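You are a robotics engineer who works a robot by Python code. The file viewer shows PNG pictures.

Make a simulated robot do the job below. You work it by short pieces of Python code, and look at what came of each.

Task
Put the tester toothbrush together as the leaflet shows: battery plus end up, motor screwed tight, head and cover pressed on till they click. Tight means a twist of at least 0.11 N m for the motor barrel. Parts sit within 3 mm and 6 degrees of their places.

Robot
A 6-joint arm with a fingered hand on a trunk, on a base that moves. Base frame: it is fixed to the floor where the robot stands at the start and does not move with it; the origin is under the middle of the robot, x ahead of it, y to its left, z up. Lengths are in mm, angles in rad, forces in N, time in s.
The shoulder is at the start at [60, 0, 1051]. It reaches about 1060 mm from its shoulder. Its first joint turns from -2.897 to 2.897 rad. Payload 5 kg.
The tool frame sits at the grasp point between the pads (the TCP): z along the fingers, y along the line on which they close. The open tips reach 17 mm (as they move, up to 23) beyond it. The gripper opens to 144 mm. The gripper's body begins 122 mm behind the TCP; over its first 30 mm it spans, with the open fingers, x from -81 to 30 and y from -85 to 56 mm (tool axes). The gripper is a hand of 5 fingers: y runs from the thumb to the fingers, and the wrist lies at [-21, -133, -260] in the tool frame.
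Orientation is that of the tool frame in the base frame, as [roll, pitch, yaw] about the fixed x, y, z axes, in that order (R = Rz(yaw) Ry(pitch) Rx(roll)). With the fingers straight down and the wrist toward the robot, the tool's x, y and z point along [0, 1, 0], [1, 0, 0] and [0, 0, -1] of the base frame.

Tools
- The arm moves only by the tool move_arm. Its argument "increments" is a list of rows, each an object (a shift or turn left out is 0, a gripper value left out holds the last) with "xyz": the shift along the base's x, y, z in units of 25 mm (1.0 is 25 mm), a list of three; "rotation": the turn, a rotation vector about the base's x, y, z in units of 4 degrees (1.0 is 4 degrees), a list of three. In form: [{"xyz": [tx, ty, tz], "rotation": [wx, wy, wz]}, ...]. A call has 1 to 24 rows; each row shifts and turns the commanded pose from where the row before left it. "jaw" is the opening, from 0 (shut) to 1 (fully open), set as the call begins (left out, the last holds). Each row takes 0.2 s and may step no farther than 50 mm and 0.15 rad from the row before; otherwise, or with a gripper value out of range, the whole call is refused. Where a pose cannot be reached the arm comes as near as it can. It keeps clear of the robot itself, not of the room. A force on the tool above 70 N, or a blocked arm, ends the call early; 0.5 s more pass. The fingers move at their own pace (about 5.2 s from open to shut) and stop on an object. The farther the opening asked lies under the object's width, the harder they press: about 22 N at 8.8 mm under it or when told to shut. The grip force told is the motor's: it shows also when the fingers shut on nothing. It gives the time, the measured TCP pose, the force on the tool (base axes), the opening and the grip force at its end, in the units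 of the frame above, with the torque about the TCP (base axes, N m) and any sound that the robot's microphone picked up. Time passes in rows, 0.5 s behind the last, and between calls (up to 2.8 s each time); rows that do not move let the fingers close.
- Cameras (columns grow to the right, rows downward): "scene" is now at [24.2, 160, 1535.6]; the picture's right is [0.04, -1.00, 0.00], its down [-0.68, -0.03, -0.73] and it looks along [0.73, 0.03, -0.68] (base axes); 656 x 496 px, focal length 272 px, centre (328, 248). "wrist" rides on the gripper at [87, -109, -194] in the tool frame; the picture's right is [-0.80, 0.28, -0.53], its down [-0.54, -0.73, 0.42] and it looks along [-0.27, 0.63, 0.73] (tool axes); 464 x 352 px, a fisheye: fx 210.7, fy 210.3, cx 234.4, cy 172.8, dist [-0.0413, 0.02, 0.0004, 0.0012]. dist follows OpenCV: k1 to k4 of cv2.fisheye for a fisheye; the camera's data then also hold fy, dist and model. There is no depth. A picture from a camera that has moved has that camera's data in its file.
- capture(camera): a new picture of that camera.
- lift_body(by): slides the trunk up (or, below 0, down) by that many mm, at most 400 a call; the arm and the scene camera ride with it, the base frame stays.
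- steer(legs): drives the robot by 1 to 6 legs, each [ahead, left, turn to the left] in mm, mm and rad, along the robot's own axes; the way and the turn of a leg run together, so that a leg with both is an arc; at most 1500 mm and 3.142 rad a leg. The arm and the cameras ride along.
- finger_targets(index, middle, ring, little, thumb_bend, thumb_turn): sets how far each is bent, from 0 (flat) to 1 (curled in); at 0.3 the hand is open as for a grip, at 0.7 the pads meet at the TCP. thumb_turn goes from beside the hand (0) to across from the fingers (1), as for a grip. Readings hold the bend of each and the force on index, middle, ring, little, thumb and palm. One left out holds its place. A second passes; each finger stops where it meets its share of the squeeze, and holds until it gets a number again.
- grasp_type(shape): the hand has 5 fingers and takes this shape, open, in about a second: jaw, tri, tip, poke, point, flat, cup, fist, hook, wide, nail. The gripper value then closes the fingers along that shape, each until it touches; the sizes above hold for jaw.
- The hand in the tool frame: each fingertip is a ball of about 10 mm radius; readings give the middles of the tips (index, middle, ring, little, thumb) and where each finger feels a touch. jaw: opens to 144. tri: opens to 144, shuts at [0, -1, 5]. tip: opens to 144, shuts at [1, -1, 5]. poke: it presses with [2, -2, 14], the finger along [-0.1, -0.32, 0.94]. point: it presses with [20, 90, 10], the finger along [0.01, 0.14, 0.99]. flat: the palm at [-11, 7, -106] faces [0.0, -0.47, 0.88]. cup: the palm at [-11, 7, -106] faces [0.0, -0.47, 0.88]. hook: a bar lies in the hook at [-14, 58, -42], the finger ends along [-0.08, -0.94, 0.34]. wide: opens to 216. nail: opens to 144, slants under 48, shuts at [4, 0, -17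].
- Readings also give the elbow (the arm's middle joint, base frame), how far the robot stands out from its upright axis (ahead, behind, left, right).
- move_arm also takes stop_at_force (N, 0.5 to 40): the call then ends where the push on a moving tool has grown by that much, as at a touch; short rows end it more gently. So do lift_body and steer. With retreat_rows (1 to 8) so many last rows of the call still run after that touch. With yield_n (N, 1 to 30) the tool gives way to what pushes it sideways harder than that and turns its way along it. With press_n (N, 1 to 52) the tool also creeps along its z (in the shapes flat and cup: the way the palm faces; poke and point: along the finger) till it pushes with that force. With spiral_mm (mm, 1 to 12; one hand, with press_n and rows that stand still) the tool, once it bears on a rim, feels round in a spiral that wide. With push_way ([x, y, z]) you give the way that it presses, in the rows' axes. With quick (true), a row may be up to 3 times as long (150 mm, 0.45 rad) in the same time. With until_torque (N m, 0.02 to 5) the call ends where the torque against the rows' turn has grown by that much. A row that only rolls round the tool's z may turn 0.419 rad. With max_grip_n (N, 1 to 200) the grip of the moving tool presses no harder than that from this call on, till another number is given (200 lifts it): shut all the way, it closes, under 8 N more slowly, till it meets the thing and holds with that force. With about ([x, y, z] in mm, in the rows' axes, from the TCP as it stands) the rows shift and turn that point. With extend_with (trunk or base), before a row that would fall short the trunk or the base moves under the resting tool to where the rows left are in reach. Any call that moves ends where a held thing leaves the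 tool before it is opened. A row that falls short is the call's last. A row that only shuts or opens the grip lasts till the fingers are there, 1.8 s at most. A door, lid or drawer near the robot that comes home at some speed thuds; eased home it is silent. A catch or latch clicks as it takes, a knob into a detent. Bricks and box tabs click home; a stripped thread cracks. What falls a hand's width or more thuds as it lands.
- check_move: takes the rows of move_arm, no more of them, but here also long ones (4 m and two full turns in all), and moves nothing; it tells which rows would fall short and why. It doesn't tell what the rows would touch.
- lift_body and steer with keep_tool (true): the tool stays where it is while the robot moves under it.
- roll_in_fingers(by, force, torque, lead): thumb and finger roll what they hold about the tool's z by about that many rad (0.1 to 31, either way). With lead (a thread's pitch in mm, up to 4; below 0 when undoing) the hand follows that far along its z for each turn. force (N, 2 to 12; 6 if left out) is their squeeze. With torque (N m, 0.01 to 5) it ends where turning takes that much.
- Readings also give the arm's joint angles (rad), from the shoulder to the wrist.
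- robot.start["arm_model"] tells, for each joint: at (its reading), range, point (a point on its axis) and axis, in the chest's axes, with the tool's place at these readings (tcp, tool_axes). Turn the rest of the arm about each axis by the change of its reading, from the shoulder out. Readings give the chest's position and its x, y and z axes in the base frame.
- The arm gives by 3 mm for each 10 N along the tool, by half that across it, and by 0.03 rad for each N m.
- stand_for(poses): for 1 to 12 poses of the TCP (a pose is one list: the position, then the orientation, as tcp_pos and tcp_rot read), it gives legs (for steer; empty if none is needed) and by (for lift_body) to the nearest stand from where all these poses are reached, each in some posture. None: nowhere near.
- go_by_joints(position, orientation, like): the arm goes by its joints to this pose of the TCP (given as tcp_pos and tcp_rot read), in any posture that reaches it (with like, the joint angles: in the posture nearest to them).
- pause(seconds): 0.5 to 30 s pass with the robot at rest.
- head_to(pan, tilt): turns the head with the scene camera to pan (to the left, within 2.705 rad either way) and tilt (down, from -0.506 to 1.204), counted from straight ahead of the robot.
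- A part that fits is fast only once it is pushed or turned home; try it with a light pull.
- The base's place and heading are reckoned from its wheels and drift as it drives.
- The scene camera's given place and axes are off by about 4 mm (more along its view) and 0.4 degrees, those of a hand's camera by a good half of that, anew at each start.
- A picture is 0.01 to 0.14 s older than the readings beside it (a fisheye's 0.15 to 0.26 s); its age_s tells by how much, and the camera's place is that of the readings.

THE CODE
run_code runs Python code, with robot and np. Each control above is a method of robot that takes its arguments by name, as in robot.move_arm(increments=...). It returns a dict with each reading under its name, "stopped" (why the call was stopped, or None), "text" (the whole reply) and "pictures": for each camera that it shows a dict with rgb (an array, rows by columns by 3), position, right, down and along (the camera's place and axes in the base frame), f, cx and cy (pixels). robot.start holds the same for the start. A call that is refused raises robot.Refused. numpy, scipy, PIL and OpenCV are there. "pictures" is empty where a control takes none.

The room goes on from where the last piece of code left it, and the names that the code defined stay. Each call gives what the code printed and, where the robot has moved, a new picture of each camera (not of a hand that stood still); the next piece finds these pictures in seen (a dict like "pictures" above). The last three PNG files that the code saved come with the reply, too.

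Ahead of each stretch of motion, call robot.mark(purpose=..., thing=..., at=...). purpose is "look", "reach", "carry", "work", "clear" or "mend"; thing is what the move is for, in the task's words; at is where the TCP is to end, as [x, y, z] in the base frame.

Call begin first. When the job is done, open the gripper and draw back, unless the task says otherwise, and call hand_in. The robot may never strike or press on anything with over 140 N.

Request:
begin()

```text
The code runs in /workdir/runs/start0.
time_s: 0.0
tcp_pos: [528.0, -16.1, 1118.7]
tcp_rot: [-3.141, 0.001, 1.57]
wrist_force: [1.0, 0.4, -0.6]
wrist_torque: [0.0, 0.01, 0.0]
opening: 143.6
gripper_force: 0.1
shape: jaw
bend: [0.3, 0.3, 0.3, 0.3, 0.3, 0.97]
finger forces: [0.0, 0.1, 0.1, 0.0, 0.0, 0.1]
fingertips: [[9.4, 81.3, 5.7], [-15.4, 83.0, 5.8], [-38.8, 82.5, 0.1], [-60.9, 79.9, -26.5], [0.6, -83.2, 3.5]]
joint angles: [0.115, -0.321, 0.0, 2.032, -0.147, 0.922, -0.403]
elbow: [-12.0, 8.1, 1399.4]
trunk travel left (down, up): [-460.0, 130.0]
robot x, y, heading: [3.6, -0.1, 0.001]
stands out: [636.0, 319.0, 319.0, 319.0]
chest position: [0.8, 0.6, 1050.4]
chest axes: [[1.0, 0.0, -0.0004], [0.0, 1.0, -0.0004], [0.0004, 0.0004, 1.0]]
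head pan, tilt: [0.044, 0.752]
at 0 s; pictures: scene, wrist
```

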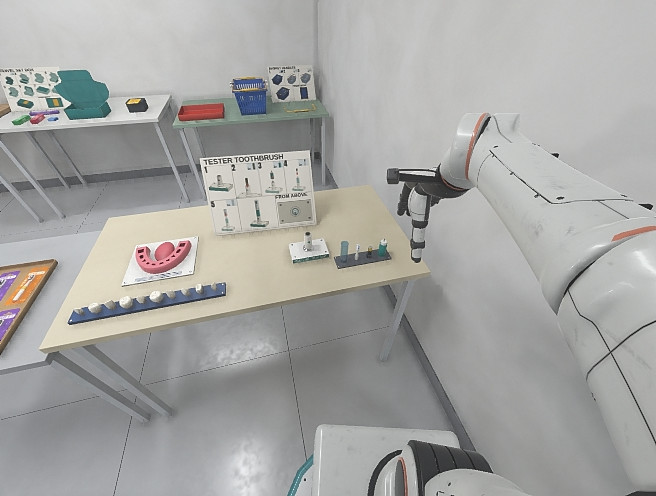

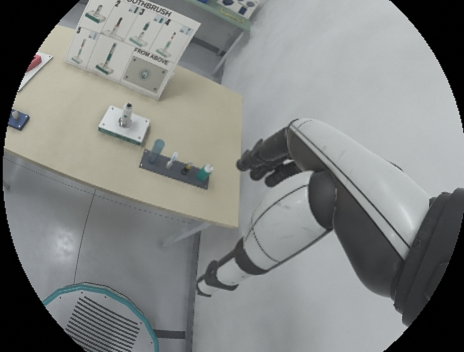

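```python
from PIL import Image
import cv2, json
st=robot.start
print(st.keys())
for k,v in st['pictures'].items():
    print(k,{a:(b if a!='rgb' else b.shape) for a,b in v.items()})
print(st['arm_model'])
def crop(p,box,s,name):
    im=Image.fromarray(p['rgb'] if isinstance(p,dict) else p).crop(box)
    im=im.resize((int(im.width*s),int(im.height*s)),Image.BICUBIC); im.save(name)
crop(st['pictures']['scene'],(190,140,330,245),8,'a.png')
crop(st['pictures']['scene'],(280,215,410,285),8,'b.png')
crop(st['pictures']['wrist'],(50,0,250,200),5,'c.png')
```

```text
dict_keys(['stopped', 'text', 'time_s', 'tcp_pos', 'tcp_rot', 'wrist_force', 'wrist_torque', 'opening', 'gripper_force', 'shape', 'bend', 'finger forces', 'fingertips', 'joint angles', 'elbow', 'trunk travel left (down, up)', 'robot x, y, heading', 'stands out', 'chest position', 'chest axes', 'head pan, tilt', 'pictures', 'arm_model'])
scene {'position': array([  24.2,  160. , 1535.6]), 'right': array([ 4.39e-02, -9.99e-01,  3.00e-04]), 'down': array([-0.6828, -0.0302, -0.73  ]), 'along': array([ 0.7293,  0.0318, -0.6834]), 'f': 272.0, 'cx': 328.0, 'cy': 248.0, 'age_s': 0.047, 'rgb': (496, 656, 3)}
wrist {'position': array([ 419.7,   69.6, 1312.4]), 'right': array([ 0.2845, -0.7967,  0.5332]), 'down': array([-0.7258, -0.5423, -0.4232]), 'along': array([ 0.6263, -0.2666, -0.7325]), 'f': 210.7, 'cx': 234.4, 'cy': 172.8, 'fy': 210.3, 'dist': array([-0.0413,  0.02  ,  0.0004,  0.0012]), 'model': 'fisheye', 'age_s': 0.165, 'rgb': (352, 464, 3)}
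{'at': [0.11449, -0.32114, 0.0, 2.03156, -0.14661, 0.92206, -0.40317], 'range': [[-2.86234, 2.86234], [-1.46608, 2.05949], [0.0, 0.0], [0.03491, 2.56563], [-2.86234, 2.86234], [-2.86234, 2.86234], [-3.00197, 3.00197]], 'point': [[59.7, -0.3, -171.4], [59.6, -0.4, 0.3], [26.3, 3.4, 100.9], [-14.5, 8.0, 348.2], [120.0, -7.5, 368.8], [394.5, -39.0, 330.0], [436.6, -39.0, 274.1]], 'axis': [[0.0004, 0.0004, -1.0], [0.1142, 0.9935, 0.0004], [0.0, 0.0, 0.0], [0.1142, 0.9935, 0.0004], [0.9838, -0.113, -0.1389], [0.5725, 0.7966, -0.1944], [0.6021, 0.0004, -0.7984]], 'slides': [False, False, False, False, False, False, False], 'tcp': [527.9, -17.6, 69.9], 'tool_axes': [[0.0, 1.0, 0.0005], [1.0, 0.0, 0.0003], [0.0003, 0.0005, -1.0]]}
at 0 s; pictures: a.png, b.png, c.png
```

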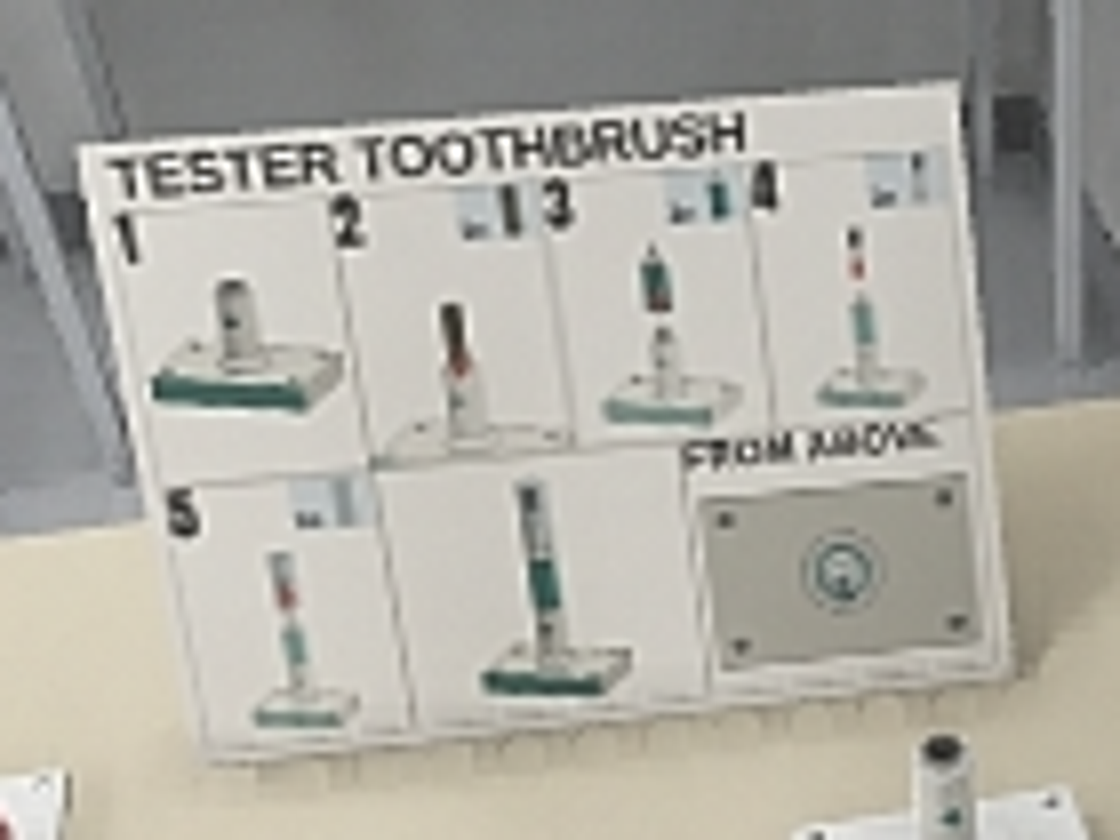

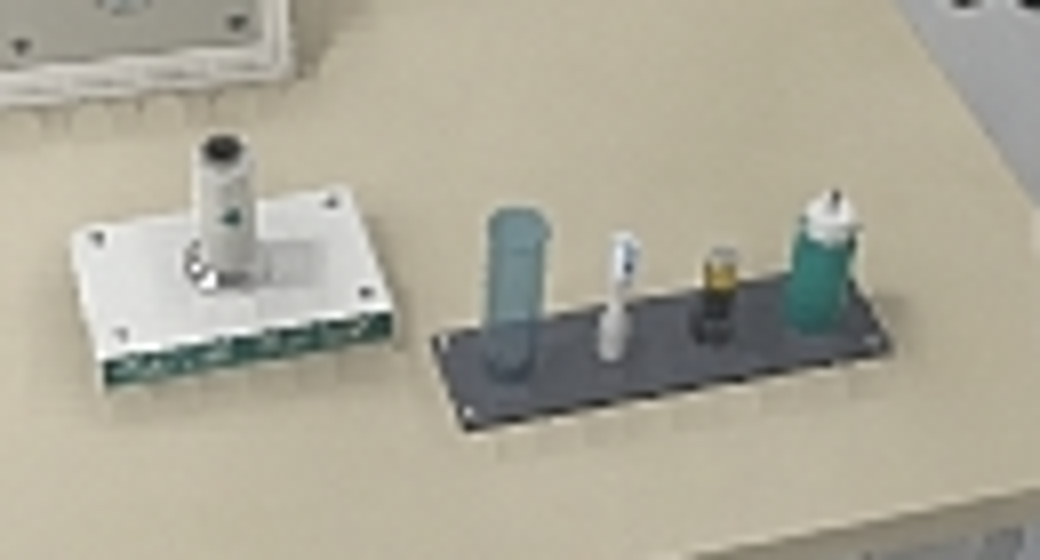

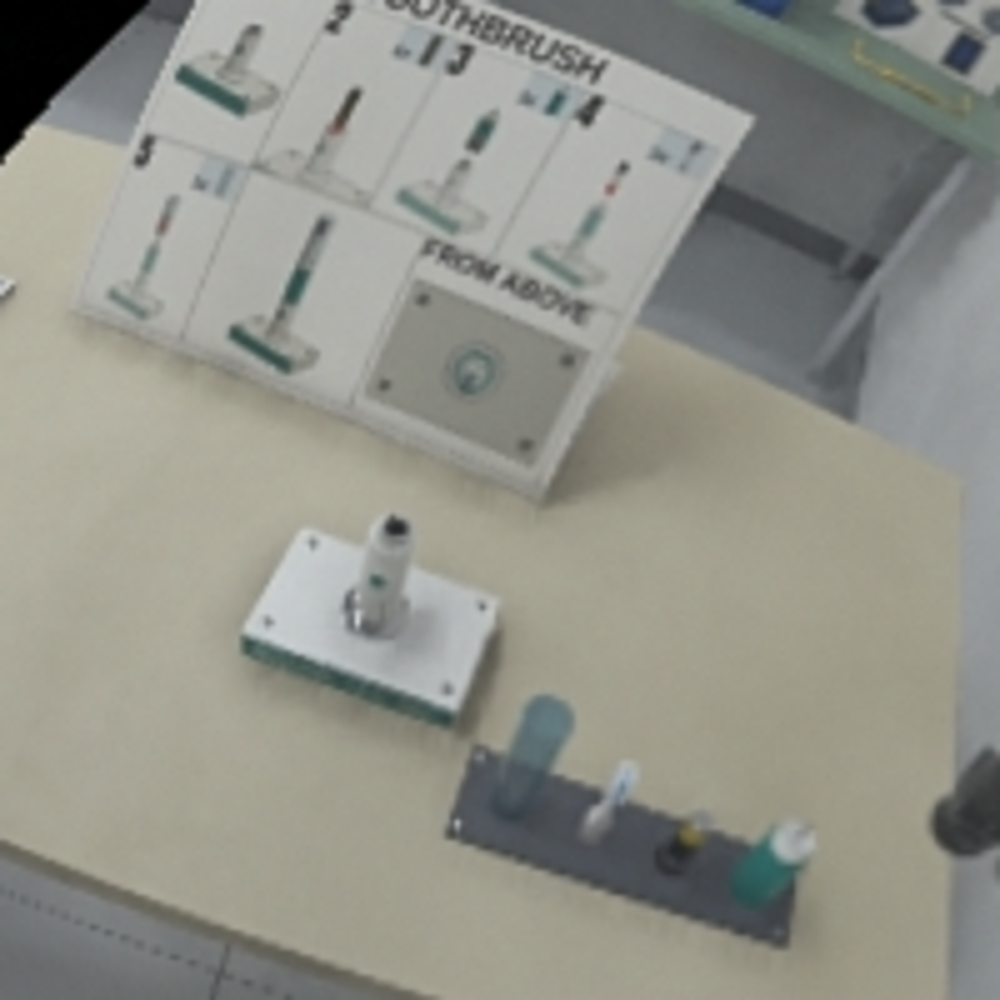

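```python
from scipy.spatial.transform import Rotation as Rot
from scipy.optimize import least_squares
np.set_printoptions(precision=3,suppress=True,linewidth=150)
def camR(c):
    M=np.array([c['right'],c['down'],c['along']]).T
    u,s,vt=np.linalg.svd(M); return u@vt
def ray(c,u,v):
    if c.get('model')=='fisheye':
        K=np.array([[c['f'],0,c['cx']],[0,c['fy'],c['cy']],[0,0,1.]])
        x=(u-c['cx'])/c['f']; y=(v-c['cy'])/c['fy']; rd=np.hypot(x,y); th=rd; k=c['dist']
        for i in range(30): th=rd/(1+k[0]*th**2+k[1]*th**4+k[2]*th**6+k[3]*th**8)
        d=np.array([x/rd*np.sin(th),y/rd*np.sin(th),np.cos(th)])
    else:
        d=np.array([(u-c['cx'])/c['f'],(v-c['cy'])/c['f'],1.])
    d=camR(c)@d
    return np.array(c['position'],float),d/np.linalg.norm(d)
def proj(c,P):
    P=np.asarray(P,float); q=(P-np.array(c['position']))@camR(c)
    if c.get('model')=='fisheye':
        r=np.hypot(q[...,0],q[...,1]); th=np.arctan2(r,q[...,2]); k=c['dist']
        rd=th*(1+k[0]*th**2+k[1]*th**4+k[2]*th**6+k[3]*th**8)
        return np.stack([c['cx']+c['f']*rd*q[...,0]/r,c['cy']+c['fy']*rd*q[...,1]/r],-1)
    return np.stack([c['cx']+c['f']*q[...,0]/q[...,2],c['cy']+c['f']*q[...,1]/q[...,2]],-1)
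def tri(*obs):
    A=np.zeros((3,3));b=np.zeros(3);rs=[]
    for c,u,v in obs:
        o,d=ray(c,u,v);M=np.eye(3)-np.outer(d,d);A+=M;b+=M@o;rs.append((o,M))
    P=np.linalg.solve(A,b)
    return P,np.array([np.linalg.norm(M@(P-o)) for o,M in rs])
def onz(c,u,v,z):
    o,d=ray(c,u,v); return o+d*(z-o[2])/d[2]
S0=st['pictures']['scene'];W0=st['pictures']['wrist']
def sb(x,y): return (S0,280+x/8-.5,215+y/8-.5)
def wb(x,y): return (W0,50+x/5-.5,y/5-.5)
pts={'tube top':((222,149),(395,526)),'sBL':((97,237),(313,542)),'sBR':((331,202),(482,605)),'sFL':((121,333),(268,622)),'sFR':((366,292),(447,689)),
'cover top':((519,222),(549,712)),'cover bot':((510,368),(512,805)),'head top':((625,236),(628,765)),'head bot':((611,353),(594,830)),'bat top':((722,255),(699,822)),'bat bot':((712,332),(674,860)),'motor tip':((836,193),(808,828)),'rFL':((468,413),(457,825)),'rBL':((444,343),(480,755))}
for k,(a,b) in pts.items(): print(k,*tri(sb(*a),wb(*b)))
```

```text
tube top [769.676 263.223 899.277] [7.434 7.434]
sBL [784.695 327.568 827.861] [8.925 8.925]
sBR [815.192 216.56  829.279] [8.355 8.355]
sFL [719.29  306.927 830.24 ] [8.228 8.228]
sFR [745.18  195.545 837.678] [7.904 7.904]
cover top [713.516 129.349 914.289] [5.979 5.979]
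cover bot [713.868 128.191 824.968] [7.296 7.296]
head top [720.032  83.656 903.762] [5.064 5.064]
head bot [731.027  82.347 820.939] [6.16 6.16]
bat top [721.541  39.969 894.   ] [5.675 5.675]
bat bot [733.161  36.997 835.557] [6.25 6.25]
motor tip [729.692  -4.637 925.782] [4.511 4.511]
rFL [685.705 146.547 823.976] [7.595 7.595]
rBL [730.782 159.21  822.143] [6.926 6.926]
at 0 s; pictures: none, as the robot has not moved
```

```python
for k,uv in {'FR':(430,272),'FL':(40,349),'BR':(371,185),'leafBL':(214,235),'leafBR':(316,223)}.items(): print(k,onz(S0,*uv,812))
print('leaf TR',tri((S0,309.5,150),(W0,200.5,23)))
print('leaf BR',tri((S0,316,223),(W0,158,99.5)))
print('table FR',tri((S0,430,272),(W0,238.5,225)))
print('wall', onz(S0,388,290,0), onz(S0,470,452,0))
def Rz(a): return Rot.from_euler('z',a,degrees=True)
Rdown=Rot.from_matrix(np.array([[0,1,0],[1,0,0],[0,0,-1.]]).T)
def ori(yaw): return Rz(yaw)*Rdown
def pose(p,yaw): return list(map(float,p))+list(map(float,ori(yaw).as_euler('xyz')))
for ps in ([pose([725,40,880],15)],[pose([770,263,920],15),pose([770,263,1150],15)],[pose([770,263,950],y) for y in (-45,0,45,75)],[pose([770,263,950],y) for y in (-75,-45,0,45,105)]):
    r=robot.stand_for(poses=ps); print(r['text'])
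crop(st['pictures']['scene'],(370,150,480,280),7,'a.png')
```

```text
FR [ 687.59  -174.329  812.   ]
FL [349.553 977.248 812.   ]
BR [1282.544   -7.589  812.   ]
leafBL [853.631 664.182 812.   ]
leafBR [951.806 252.362 812.   ]
leaf TR (array([1125.949,  287.332, 1051.97 ]), array([6.827, 6.827]))
leaf BR (array([935.563, 244.945, 813.975]), array([10.525, 10.525]))
table FR (array([ 685.502, -176.746,  816.859]), array([4.27, 4.27]))
wall [1246.286 -212.702    0.   ] [ 323.81 -479.29    0.  ]
legs: []
by: 0.0
legs: [[75.0, 0.0, 0.0]]
by: 100.0
legs: [[150.0, 0.0, 0.0]]
by: 0.0
legs: [[225.0, 0.0, 0.0]]
by: 0.0
at 0 s; pictures: scene, wrist, a.png
```

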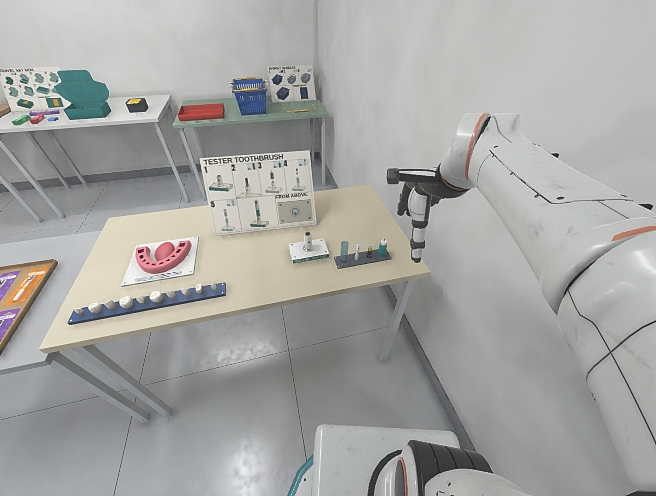

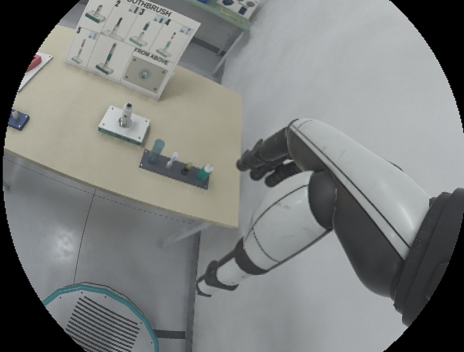

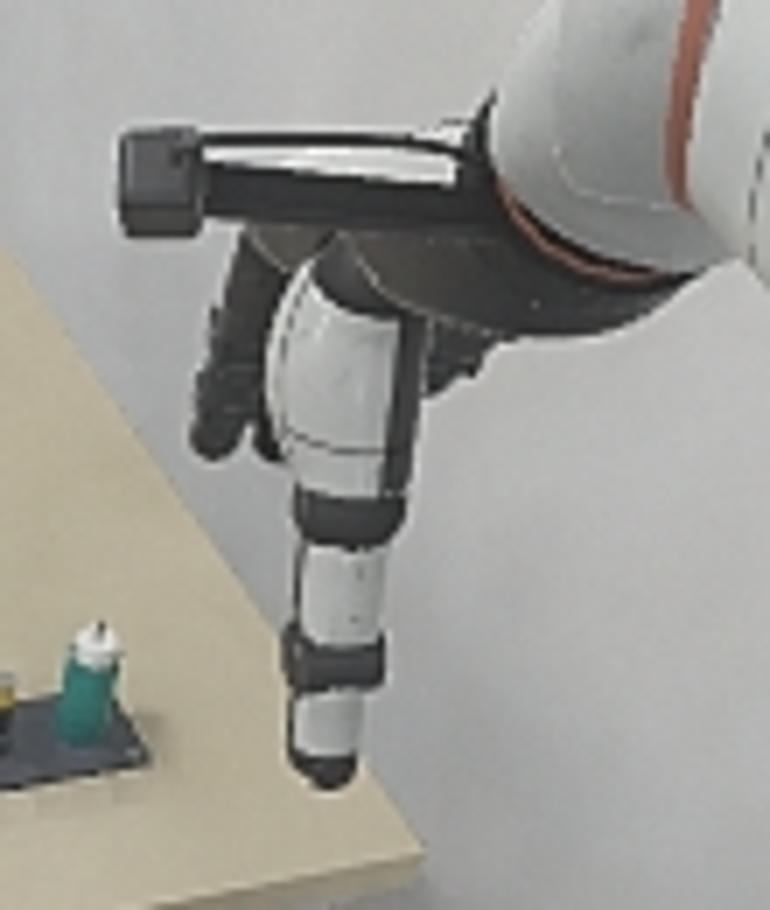

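```python
am=st['arm_model']; q0=np.array(am['at']); PT=np.array(am['point']); AX=np.array(am['axis']); RG=np.array(am['range'])
T0=np.array(am['tcp']); R0=np.array(am['tool_axes']).T
idx=[0,1,3,4,5,6]
def fk(q):
    R=np.eye(3);t=np.zeros(3)
    for i in idx:
        Ri=Rot.from_rotvec(AX[i]/np.linalg.norm(AX[i])*(q[i]-q0[i])).as_matrix()
        t=t+R@(PT[i]-Ri@PT[i]);R=R@Ri
    return R@T0+t,R@R0
def ik(p,R,chest,qi):
    def f(x):
        q=np.zeros(7);q[idx]=x;pp,RR=fk(q)
        return np.r_[pp+chest-p,300*Rot.from_matrix(RR@R.as_matrix().T).as_rotvec()]
    s=least_squares(f,np.clip(qi[idx],RG[idx,0]+1e-4,RG[idx,1]-1e-4),bounds=(RG[idx,0],RG[idx,1]))
    q=np.zeros(7);q[idx]=s.x;return q,np.linalg.norm(s.fun)
for ch in ([210,0,1050],[210,0,950]):
    ch=np.array(ch,float);print(ch)
    for nm,p in (('bat',[725,40,870]),('mot',[730,-5,890]),('tube',[770,263,910]),('high',[770,263,1140])):
        q,e=ik(np.array(p),ori(16),ch,q0);print(nm,q,round(e,1))
    for sg in (1,-1):
        q=q0.copy()
        for y in range(0,140,20):
            q,e=ik(np.array([770,263,950]),ori(16+sg*y),ch,q);print(16+sg*y,q,round(e,1))
print(onz(S0,383,359,0))
```

```text
[ 210.    0. 1050.]
bat [ 0.051 -0.035  0.     2.432  0.94   0.268 -1.329] 0.0
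mot [ 0.181 -0.053  0.     2.388  0.818  0.396 -1.366] 0.0
tube [-0.499  0.134  0.     2.112 -0.558  0.339  0.547] 0.0
high [-0.499 -0.057  0.     1.737 -0.438  0.976  0.038] 0.0
16 [-0.499  0.074  0.     2.072 -0.471  0.445  0.398] 0.0
36 [-0.393  0.094  0.     2.048  0.26   0.455 -0.654] 0.0
56 [-0.308  0.163  0.     1.963  0.533  0.704 -1.365] 0.0
76 [-0.258  0.266  0.     1.828  0.498  1.008 -1.798] 0.0
96 [-0.243  0.386  0.     1.661  0.357  1.315 -2.138] 0.0
116 [-0.259  0.51   0.     1.476  0.167  1.617 -2.458] 0.0
136 [-0.296  0.63   0.     1.289 -0.064  1.915 -2.795] 0.0
16 [-0.499  0.074  0.     2.072 -0.471  0.445  0.398] 0.0
-4 [-0.602  0.108  0.     2.031 -0.908  0.694  1.023] 0.0
-24 [-0.679  0.189  0.     1.931 -1.052  1.008  1.305] 0.0
-44 [-0.719  0.297  0.     1.786 -1.1    1.321  1.466] 0.0
-64 [-0.724  0.419  0.     1.613 -1.12   1.623  1.574] 0.0
-84 [-0.702  0.543  0.     1.426 -1.139  1.915  1.657] 0.0
-104 [-0.661  0.66   0.     1.241 -1.163  2.198  1.729] 0.0
[210.   0. 950.]
bat [ 0.05  -0.223  0.     2.324  0.315  0.535 -0.813] 0.0
mot [ 0.181 -0.219  0.     2.267  0.357  0.652 -1.   ] 0.0
tube [-0.499  0.005  0.     1.991 -0.421  0.611  0.251] 0.0
high [-0.499 -0.026  0.     1.459 -0.503  1.271 -0.105] 0.0
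16 [-0.499 -0.027  0.     1.925 -0.415  0.722  0.176] 0.0
36 [-0.393 -0.005  0.     1.902  0.053  0.728 -0.574] 0.0
56 [-0.308  0.069  0.     1.818  0.301  0.933 -1.212] 0.0
76 [-0.258  0.179  0.     1.685  0.323  1.219 -1.68 ] 0.0
96 [-0.243  0.31   0.     1.515  0.222  1.529 -2.064] 0.0
116 [-0.259  0.447  0.     1.322  0.045  1.851 -2.431] 0.0
136 [-0.296  0.582  0.     1.119 -0.207  2.193 -2.833] 0.0
16 [-0.499 -0.027  0.     1.925 -0.415  0.722  0.176] 0.0
-4 [-0.602  0.01   0.     1.885 -0.798  0.926  0.73 ] 0.0
-24 [-0.679  0.096  0.     1.787 -1.007  1.223  1.045] 0.0
-44 [-0.719  0.213  0.     1.643 -1.125  1.541  1.228] 0.0
-64 [-0.724  0.346  0.     1.465 -1.212  1.863  1.337] 0.0
-84 [-0.702  0.484  0.     1.268 -1.307  2.198  1.39 ] 0.0
-104 [-0.661  0.617  0.     1.064 -1.459  2.576  1.37 ] 0.0
[ 743.345 -125.619    0.   ]
at 0 s; pictures: none, as the robot has not moved
```

```python
views=[]; log=[]
def show(r,keys=('stopped','time_s','tcp_pos','tcp_rot','wrist_force','wrist_torque','opening','gripper_force','finger forces','fingertips')):
    global last
    last=r; log.append(r)
    print(r['text'])
def snap(tag,cams=('wrist','scene')):
    out={}
    for c in cams:
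        r=robot.capture(camera=c); p=r['pictures'][c]; p['tag']=tag; p['cam']=c; p['r']={k:v for k,v in r.items() if k!='pictures'}
        views.append(p); out[c]=p
    return out
robot.mark(purpose='reach',thing='battery',at=[728,-16,1019])
r=robot.steer(legs=[[200,0,0]]); show(r)
V1=snap('drive')
r=robot.lift_body(by=-100); show(r)
V2=snap('low')
print(V2['wrist']['r'].keys())
crop(V2['scene'],(150,150,450,380),4,'a.png')
crop(V2['wrist'],(0,0,300,300),4,'b.png')
```

```text
time_s: 1.9
tcp_pos: [730.5, -16.8, 1119.1]
tcp_rot: [-3.139, 0.001, 1.568]
wrist_force: [-0.9, 0.3, 0.2]
wrist_torque: [0.0, 0.01, 0.01]
opening: 143.6
gripper_force: 0.1
shape: jaw
bend: [0.3, 0.3, 0.3, 0.3, 0.3, 0.97]
finger forces: [0.0, 0.0, 0.0, 0.0, 0.0, 0.0]
fingertips: [[9.4, 81.3, 5.7], [-15.4, 83.0, 5.8], [-38.8, 82.5, 0.1], [-60.9, 79.9, -26.5], [0.6, -83.2, 3.5]]
joint angles: [0.113, -0.321, 0.0, 2.032, -0.147, 0.923, -0.403]
elbow: [189.0, 10.9, 1400.3]
trunk travel left (down, up): [-460.0, 130.0]
robot x, y, heading: [204.9, -3.6, 0.001]
stands out: [637.0, 319.0, 319.0, 319.0]
chest position: [202.3, 1.0, 1050.3]
chest axes: [[1.0, -0.0018, -0.0005], [0.0018, 1.0, -0.0004], [0.0005, 0.0004, 1.0]]
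head pan, tilt: [0.044, 0.752]
time_s: 3.7
tcp_pos: [730.5, -18.5, 1018.4]
tcp_rot: [-3.139, 0.001, 1.568]
wrist_force: [0.1, 1.0, -0.3]
wrist_torque: [0.03, 0.01, 0.0]
opening: 143.6
gripper_force: 0.1
shape: jaw
bend: [0.3, 0.3, 0.3, 0.3, 0.3, 0.97]
finger forces: [0.1, 0.1, 0.0, 0.0, 0.0, 0.1]
fingertips: [[9.4, 81.3, 5.7], [-15.4, 83.0, 5.8], [-38.8, 82.5, 0.1], [-60.9, 79.9, -26.5], [0.6, -83.2, 3.5]]
joint angles: [0.115, -0.321, 0.0, 2.032, -0.147, 0.923, -0.405]
elbow: [187.4, 8.0, 1300.1]
trunk travel left (down, up): [-360.0, 230.0]
robot x, y, heading: [204.9, -3.6, 0.001]
stands out: [636.0, 319.0, 319.0, 319.0]
chest position: [202.8, 0.1, 950.3]
chest axes: [[1.0, -0.0018, -0.0003], [0.0018, 1.0, -0.0003], [0.0003, 0.0003, 1.0]]
head pan, tilt: [0.044, 0.752]
dict_keys(['stopped', 'text', 'taken'])
at 4 s; pictures: scene, wrist, a.png, b.png
```

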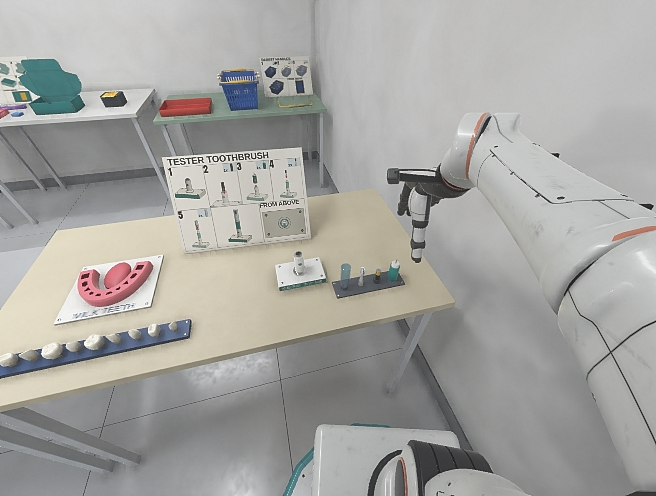

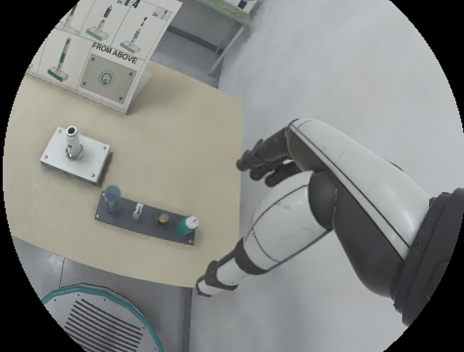

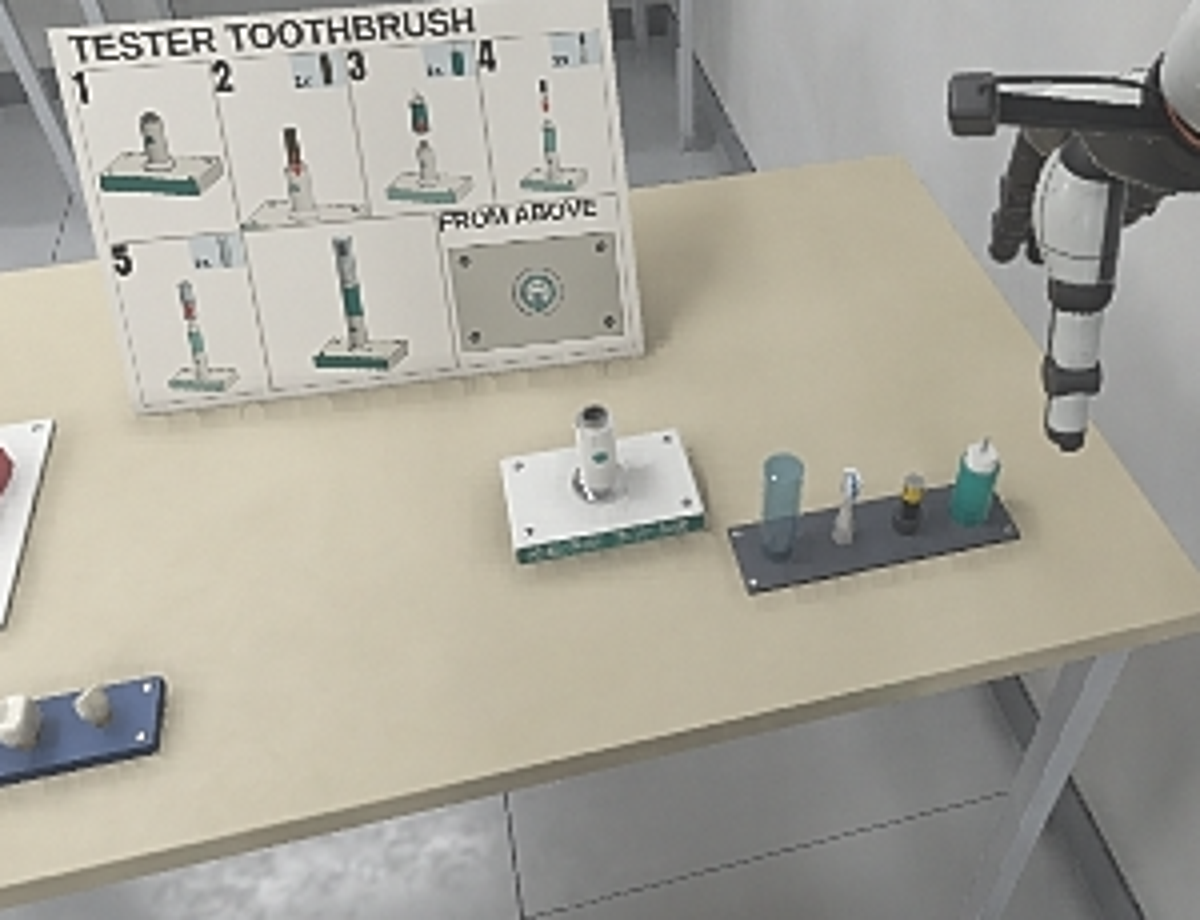

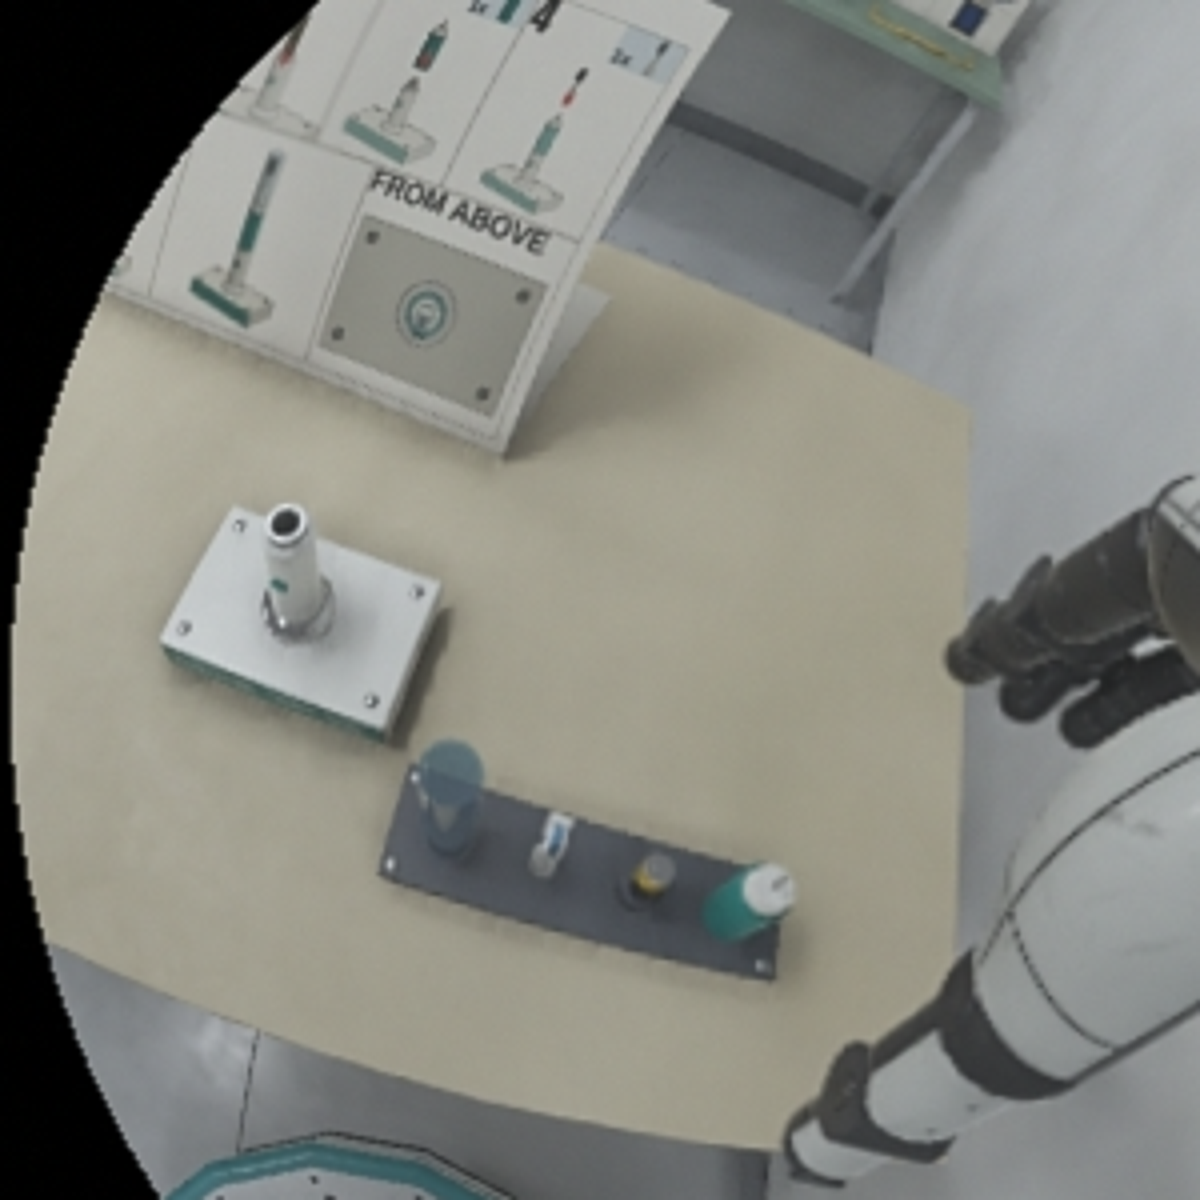

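```python
crop(V2['wrist'],(30,115,210,255),7,'a.png')
crop(V1['wrist'],(40,130,220,270),7,'b.png')
crop(V2['scene'],(270,240,410,305),9,'c.png')
for v in views: print(v['tag'],v['cam'],v['position'],v['along'],v['age_s'])
```

```text
drive wrist [ 622.8   70.  1312.5] [ 0.625 -0.268 -0.733] 0.164
drive scene [ 226.8  159.8 1535.6] [ 0.729  0.03  -0.683] 0.046
low wrist [ 622.8   68.7 1212.1] [ 0.625 -0.27  -0.733] 0.177
low scene [ 226.6  159.7 1436. ] [ 0.729  0.03  -0.683] 0.025
at 4 s; pictures: a.png, b.png, c.png
```

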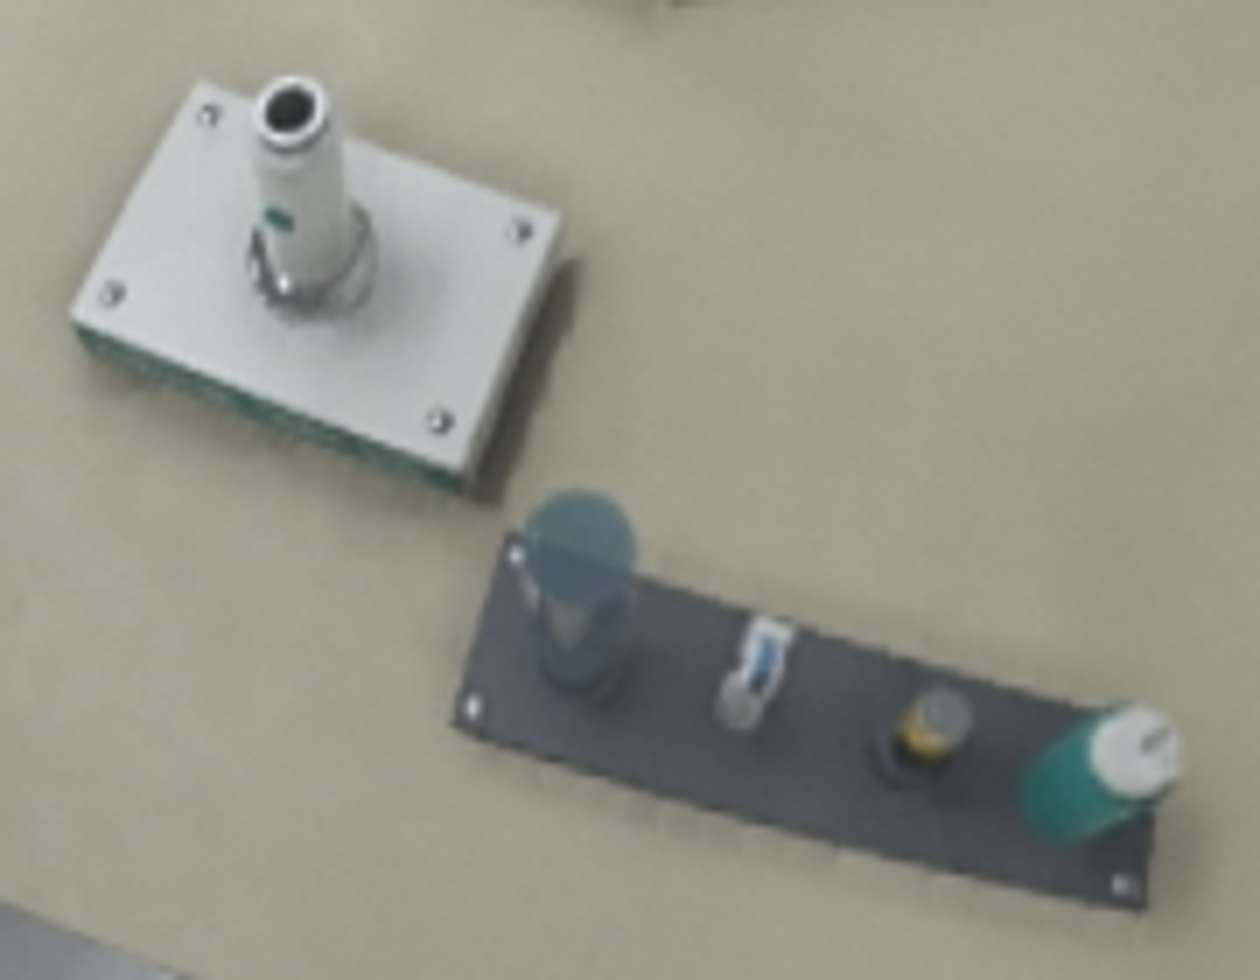

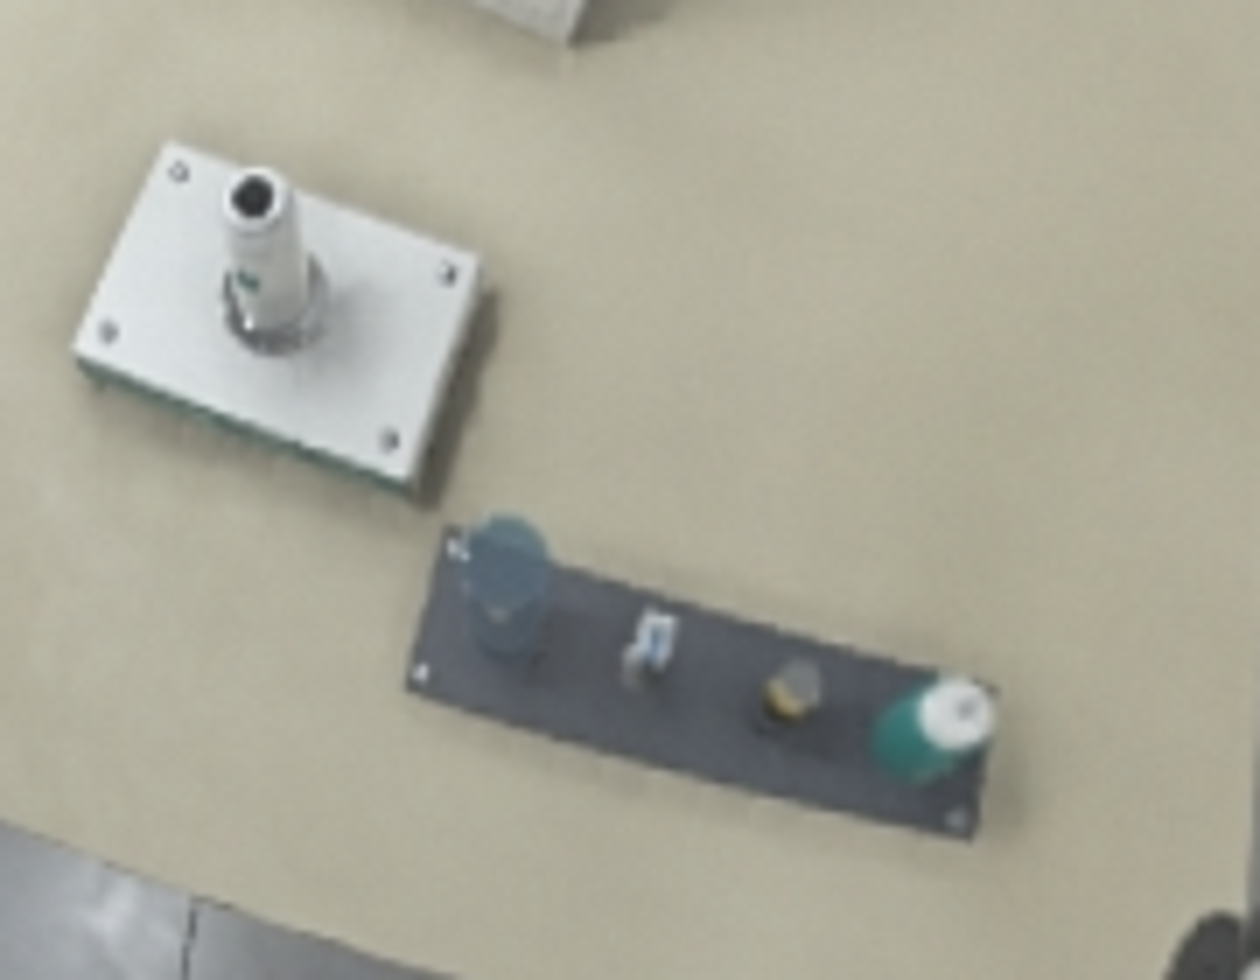

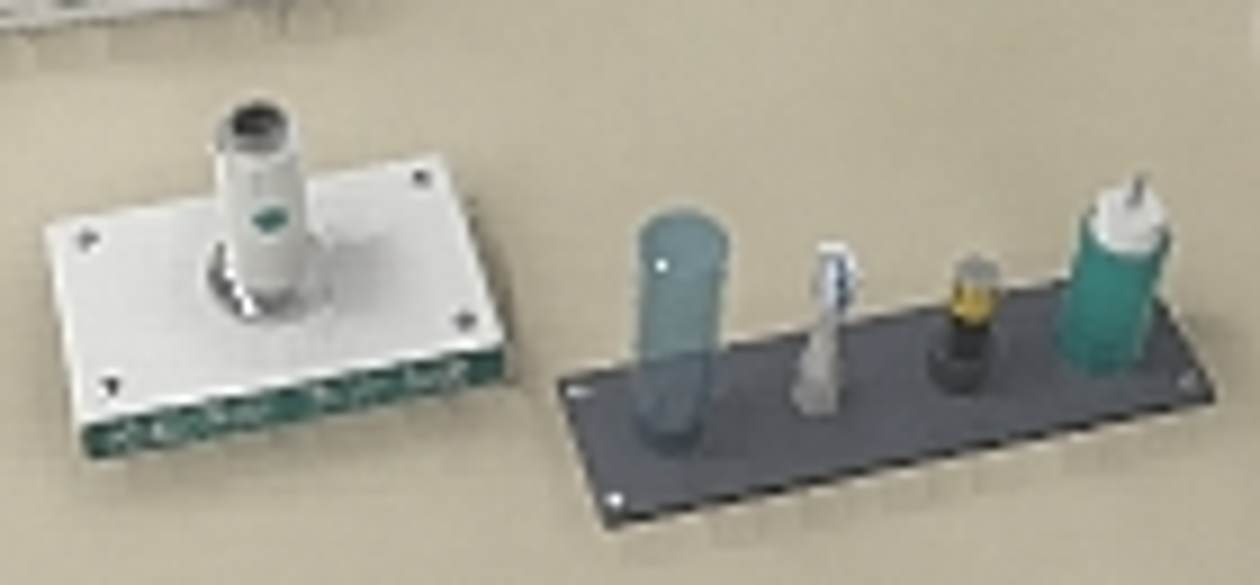

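```python
S0['cam']='scene';W0['cam']='wrist';S0['tag']=W0['tag']='start'
OBS=[]
def add(c,x0,y0,s,d,sig=0.35):
    global OBS
    OBS=[o for o in OBS if not(o[0] is c and o[1] in d)]
    for k,(x,y) in d.items(): OBS.append((c,k,np.array([x0+x/s-.5,y0+y/s-.5]),sig))
add(S0,280,215,8,{'tube':(222,149),'sBL':(97,237),'sBR':(331,202),'sFL':(121,333),'sFR':(366,292),'cov':(519,225),'bat':(722,256),'tip':(836,193),'rFL':(468,413),'rBL':(444,343)})
add(W0,50,0,5,{'tube':(395,526),'sBL':(313,542),'sBR':(482,605),'sFL':(268,622),'sFR':(447,689),'cov':(549,716),'bat':(699,822),'tip':(808,828),'rFL':(457,825),'rBL':(480,755),'rFR':(779,932)})
add(V2['wrist'],30,115,7,{'tube':(290,108),'sBL':(208,116),'sBR':(518,232),'sFL':(111,294),'sFR':(440,422),'cov':(580,545),'bat':(942,713),'tip':(1167,733),'rFL':(473,706),'rBL':(516,554),'rFR':(1125,885),'cBL':(201,81),'cBR':(562,214),'cFL':(70,317),'cFR':(465,474)})
add(V1['wrist'],40,130,7,{'tube':(254,196),'sBL':(178,172),'sBR':(446,273),'sFL':(108,332),'sFR':(389,440),'cov':(506,560),'bat':(797,683),'tip':(969,706),'rFL':(421,672),'rBL':(456,547),'rFR':(957,819),'cBL':(169,142),'cBR':(482,257),'cFL':(73,350),'cFR':(411,481)})
add(V2['scene'],270,240,9,{'tube':(258,122),'sBL':(87,238),'sBR':(421,177),'sFL':(111,385),'sFR':(466,320),'cov':(683,243),'bat':(977,272),'tip':(1139,181),'rFL':(615,499),'rBL':(577,391),'rFR':(1189,383),'cBL':(46,226),'cBR':(440,153),'cFL':(78,423),'cFR':(506,341)})
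def adj(c,m):
    d=dict(c);R=camR(c);d['position']=np.array(c['position'])+R@m[:3];R=R@Rot.from_rotvec(m[3:6]).as_matrix()
    d['right'],d['down'],d['along']=R.T
    if len(m)>6: d['cx']=c['cx']+m[6];d['cy']=c['cy']+m[7]
    return d
PTS={};MNT={'wrist':np.zeros(8),'scene':np.zeros(8)};VE={}
TOOLOBS=[]
def bundle(verbose=True):
    global PTS,MNT,VE
    names=sorted({o[1] for o in OBS});cams=[]
    for o in OBS:
        if not any(o[0] is c for c in cams):cams.append(o[0])
    P0=np.array([PTS[n] if n in PTS else tri(*[(o[0],*o[2]) for o in OBS if o[1]==n])[0] for n in names])
    by=[[o for o in OBS if o[0] is c] for c in cams]
    ii=[[names.index(o[1]) for o in b] for b in by];uv=[np.array([o[2] for o in b]) for b in by];sg=[np.array([o[3] for o in b])[:,None] for b in by]
    sw=np.array([1.6,1.6,2.2,.003,.003,.003,.4,.4]);ss=np.array([3,3,5,.006,.006,.006,.5,.5]);sv=np.array([.5,.5,.5,.001,.001,.001]);so=np.array([3,3,.004])
    n=len(names)*3
    def un(x): return x[:n].reshape(-1,3),{'wrist':x[n:n+8]*sw,'scene':x[n+8:n+16]*ss},x[n+16:n+19]*so,x[n+19:].reshape(-1,6)*sv
    def f(x,pr=False):
        P,M,od,E=un(x);res=[x[n:]]
        for j,c in enumerate(cams):
            Q=P[ii[j]]
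            if c['tag']=='start':Q=Rot.from_rotvec([0,0,od[2]]).apply(Q)+[od[0],od[1],0]
            e=proj(adj(adj(c,M[c['cam']]),E[j]),Q)-uv[j];res.append((e/sg[j]).ravel())
            if pr:print(c['tag'],c['cam'],'rms %.2f'%np.sqrt((e**2).mean()),E[j][:3],E[j][3:]*1000)
        for (Pb,c,u,s) in TOOLOBS: res.append((proj(adj(c,M[c['cam']]),Pb)-u)/s)
        for grp in (['sBL','sBR','sFL','sFR'],['cBL','cBR','cFL','cFR'],['rFL','rBL','rFR']):
            z=np.array([P[names.index(g),2] for g in grp]);res.append((z-z.mean())/.2)
        return np.concatenate(res)
    s=least_squares(f,np.r_[P0.ravel(),np.zeros(19+6*len(cams))],loss='soft_l1',f_scale=2)
    P,MNT,od,E=un(s.x);PTS=dict(zip(names,P));VE={id(c):E[j] for j,c in enumerate(cams)}
    sd=np.sqrt(np.diag(np.linalg.inv(s.jac.T@s.jac)))
    if verbose:
        f(s.x,True);print({k:(v[:3],v[3:6]*1000,v[6:]) for k,v in MNT.items()},od)
        for i,k in enumerate(names):print(k,PTS[k],sd[3*i:3*i+3])
def cal(c):
    d=adj(c,MNT[c['cam']])
    return adj(d,VE[id(c)]) if id(c) in VE else d
bundle()
```

```text
start scene rms 0.13 [ 0.021  0.026 -0.009] [-0.107  0.136 -0.101]
start wrist rms 0.13 [-0.012 -0.008  0.024] [ 0.017 -0.051 -0.133]
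low wrist rms 0.15 [-0.379 -0.306 -0.092] [ 0.302 -0.543  1.114]
drive wrist rms 0.15 [0.414 0.27  0.042] [-0.265  0.582 -0.858]
low scene rms 0.14 [-0.006  0.018  0.025] [-0.106  0.027 -0.014]
{'wrist': (array([ 0.163, -0.409, -0.501]), array([ 0.47 , -0.146,  0.473]), array([-0.008,  0.079])), 'scene': (array([0.539, 1.642, 1.643]), array([-9.922,  6.708, -4.414]), array([-0.119, -0.215]))} [ 0.204  0.528 -0.002]
bat [753.23   31.911 849.793] [2.898 2.189 4.371]
cBL [791.177 340.697 814.854] [3.228 3.153 4.335]
cBR [831.518 208.695 814.871] [3.401 2.492 4.336]
cFL [706.869 315.282 814.857] [2.744 2.911 4.334]
cFR [746.411 181.19  814.869] [2.855 2.31  4.335]
cov [724.933 127.436 890.621] [2.611 2.051 3.865]
rBL [739.906 157.863 800.515] [2.84  2.287 4.344]
rFL [695.51  144.74  800.516] [2.616 2.223 4.342]
rFR [752.274 -45.316 800.52 ] [2.922 2.544 4.345]
sBL [782.446 325.621 819.386] [3.118 2.966 4.219]
sBR [815.728 214.46  819.378] [3.256 2.466 4.22 ]
sFL [719.422 306.325 819.378] [2.761 2.795 4.217]
sFR [752.477 195.026 819.373] [2.863 2.33  4.218]
tip [768.288 -17.257 878.558] [3.037 2.343 4.293]
tube [768.771 261.452 891.624] [2.913 2.55  3.865]
at 4 s; pictures: none, as the robot has not moved
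```

```python
def brief(r):
    global last
    last=r; log.append({k:v for k,v in r.items() if k!='pictures'})
    skip=('joint angles','elbow','trunk travel','robot x','stands out','chest','head pan','shape')
    print('\n'.join(l for l in r['text'].split('\n') if not l.startswith(skip)))
def curR(): return Rot.from_euler('xyz',last['tcp_rot'])
CMD={'p':np.array(last['tcp_pos'],float),'R':curR()}
def sync(): CMD['p']=np.array(last['tcp_pos'],float);CMD['R']=curR()
def rows_path(pts,Rs):
    rows=[];p=CMD['p'];R=CMD['R']
    for a,b in zip(pts,Rs):
        rows.append({'xyz':((a-p)/25).tolist(),'rotation':(np.degrees((b*R.inv()).as_rotvec())/4).tolist()});p=a;R=b
    return rows
def plan(p,R=None,via=(),step=25,n=None,rstep=6):
    p=np.array(p,float);R=R if R is not None else CMD['R']
    C=np.array([CMD['p'],*via,p],float)
    t=np.linspace(0,1,200);from math import comb
    m=len(C)-1;B=sum(comb(m,i)*(t**i*(1-t)**(m-i))[:,None]*C[i] for i in range(m+1))
    s=np.r_[0,np.cumsum(np.linalg.norm(np.diff(B,axis=0),axis=1))]
    rv=(R*CMD['R'].inv()).as_rotvec()
    if n is None:n=int(min(24,max(1,np.ceil(1.3*s[-1]/step),np.ceil(1.3*np.degrees(np.linalg.norm(rv))/rstep))))
    u=np.arange(1,n+1)/n;u=.5*u+.5*(1-np.cos(np.pi*u))/2
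    pts=[np.array([np.interp(x*s[-1],s,B[:,k]) for k in range(3)]) if s[-1]>1e-6 else p for x in u]
    return pts,[Rot.from_rotvec(rv*x)*CMD['R'] for x in u]
def go(p,R=None,via=(),step=25,n=None,rstep=6,hold=0,**kw):
    pts,Rs=plan(p,R,via,step,n,rstep)
    rows=rows_path(pts,Rs)+[{'xyz':[0,0,0]}]*hold
    r=robot.move_arm(increments=rows,**kw);brief(r)
    CMD['p']=pts[-1];CMD['R']=Rs[-1]
    if r['stopped'] or 'press_n' in kw or 'yield_n' in kw: sync()
    return r
def snap(tag,cams=('wrist','scene')):
    out={}
    for c in cams:
        r=robot.capture(camera=c); p=r['pictures'][c]; p['tag']=tag; p['cam']=c; p['r']={k:v for k,v in last.items() if k!='pictures'}
        views.append(p); out[c]=p
    return out
YAW=16.6
robot.mark(purpose='reach',thing='battery',at=[753,32,846])
brief(robot.grasp_type(shape='tip'))
```

```text
time_s: 4.6
tcp_pos: [730.6, -18.2, 1018.0]
tcp_rot: [-3.14, 0.003, 1.567]
wrist_force: [-0.1, -0.4, 0.4]
wrist_torque: [0.0, -0.02, -0.05]
opening: 139.9
gripper_force: 0.0
bend: [0.32, 0.9, 0.94, 0.93, 0.31, 0.97]
finger forces: [0.1, 0.1, 0.1, 0.0, 0.1, 0.0]
fingertips: [[0.3, 76.2, 5.3], [-13.1, -3.7, -61.2], [-35.6, -10.2, -75.7], [-52.5, -13.8, -79.6], [0.6, -83.2, 3.5]]
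at 5 s; pictures: scene, wrist
```

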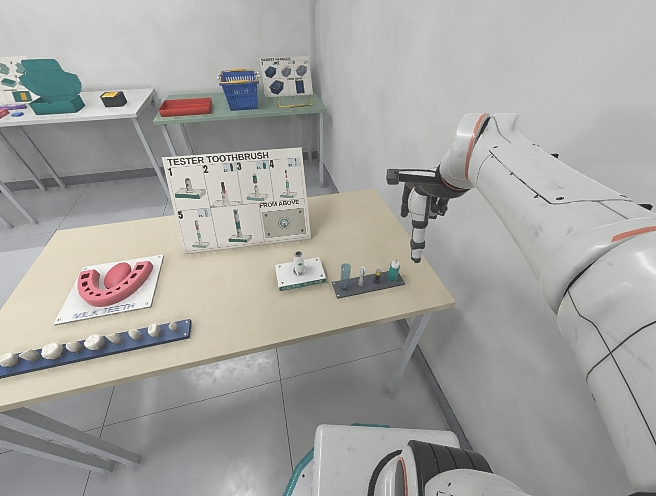

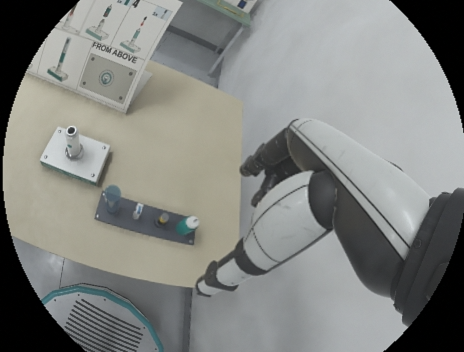

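```python
sync()
go([753,32,905],ori(YAW),via=[[753,32,980]],n=13,jaw=0.27)
V3=snap('overbat')
crop(V3['wrist'],(40,70,260,240),6,'a.png')
crop(V3['scene'],(270,220,420,305),8,'c.png')
```

```text
time_s: 8.3
tcp_pos: [752.0, 32.5, 907.5]
tcp_rot: [3.14, 0.001, 1.862]
wrist_force: [-0.7, 0.6, 1.0]
wrist_torque: [-0.02, -0.03, -0.01]
opening: 34.9
gripper_force: 0.0
bend: [0.58, 0.93, 0.95, 0.96, 0.6, 1.0]
finger forces: [0.1, 0.1, 0.0, 0.1, 0.1, 0.0]
fingertips: [[-0.2, 29.4, 6.2], [-11.8, -6.8, -67.5], [-35.0, -10.4, -79.3], [-50.3, -12.0, -87.9], [-0.2, -29.7, 4.9]]
joints allow a turn about the tool's z of: [0.0, -1.745]
at 8 s; pictures: scene, wrist, a.png, c.png
```

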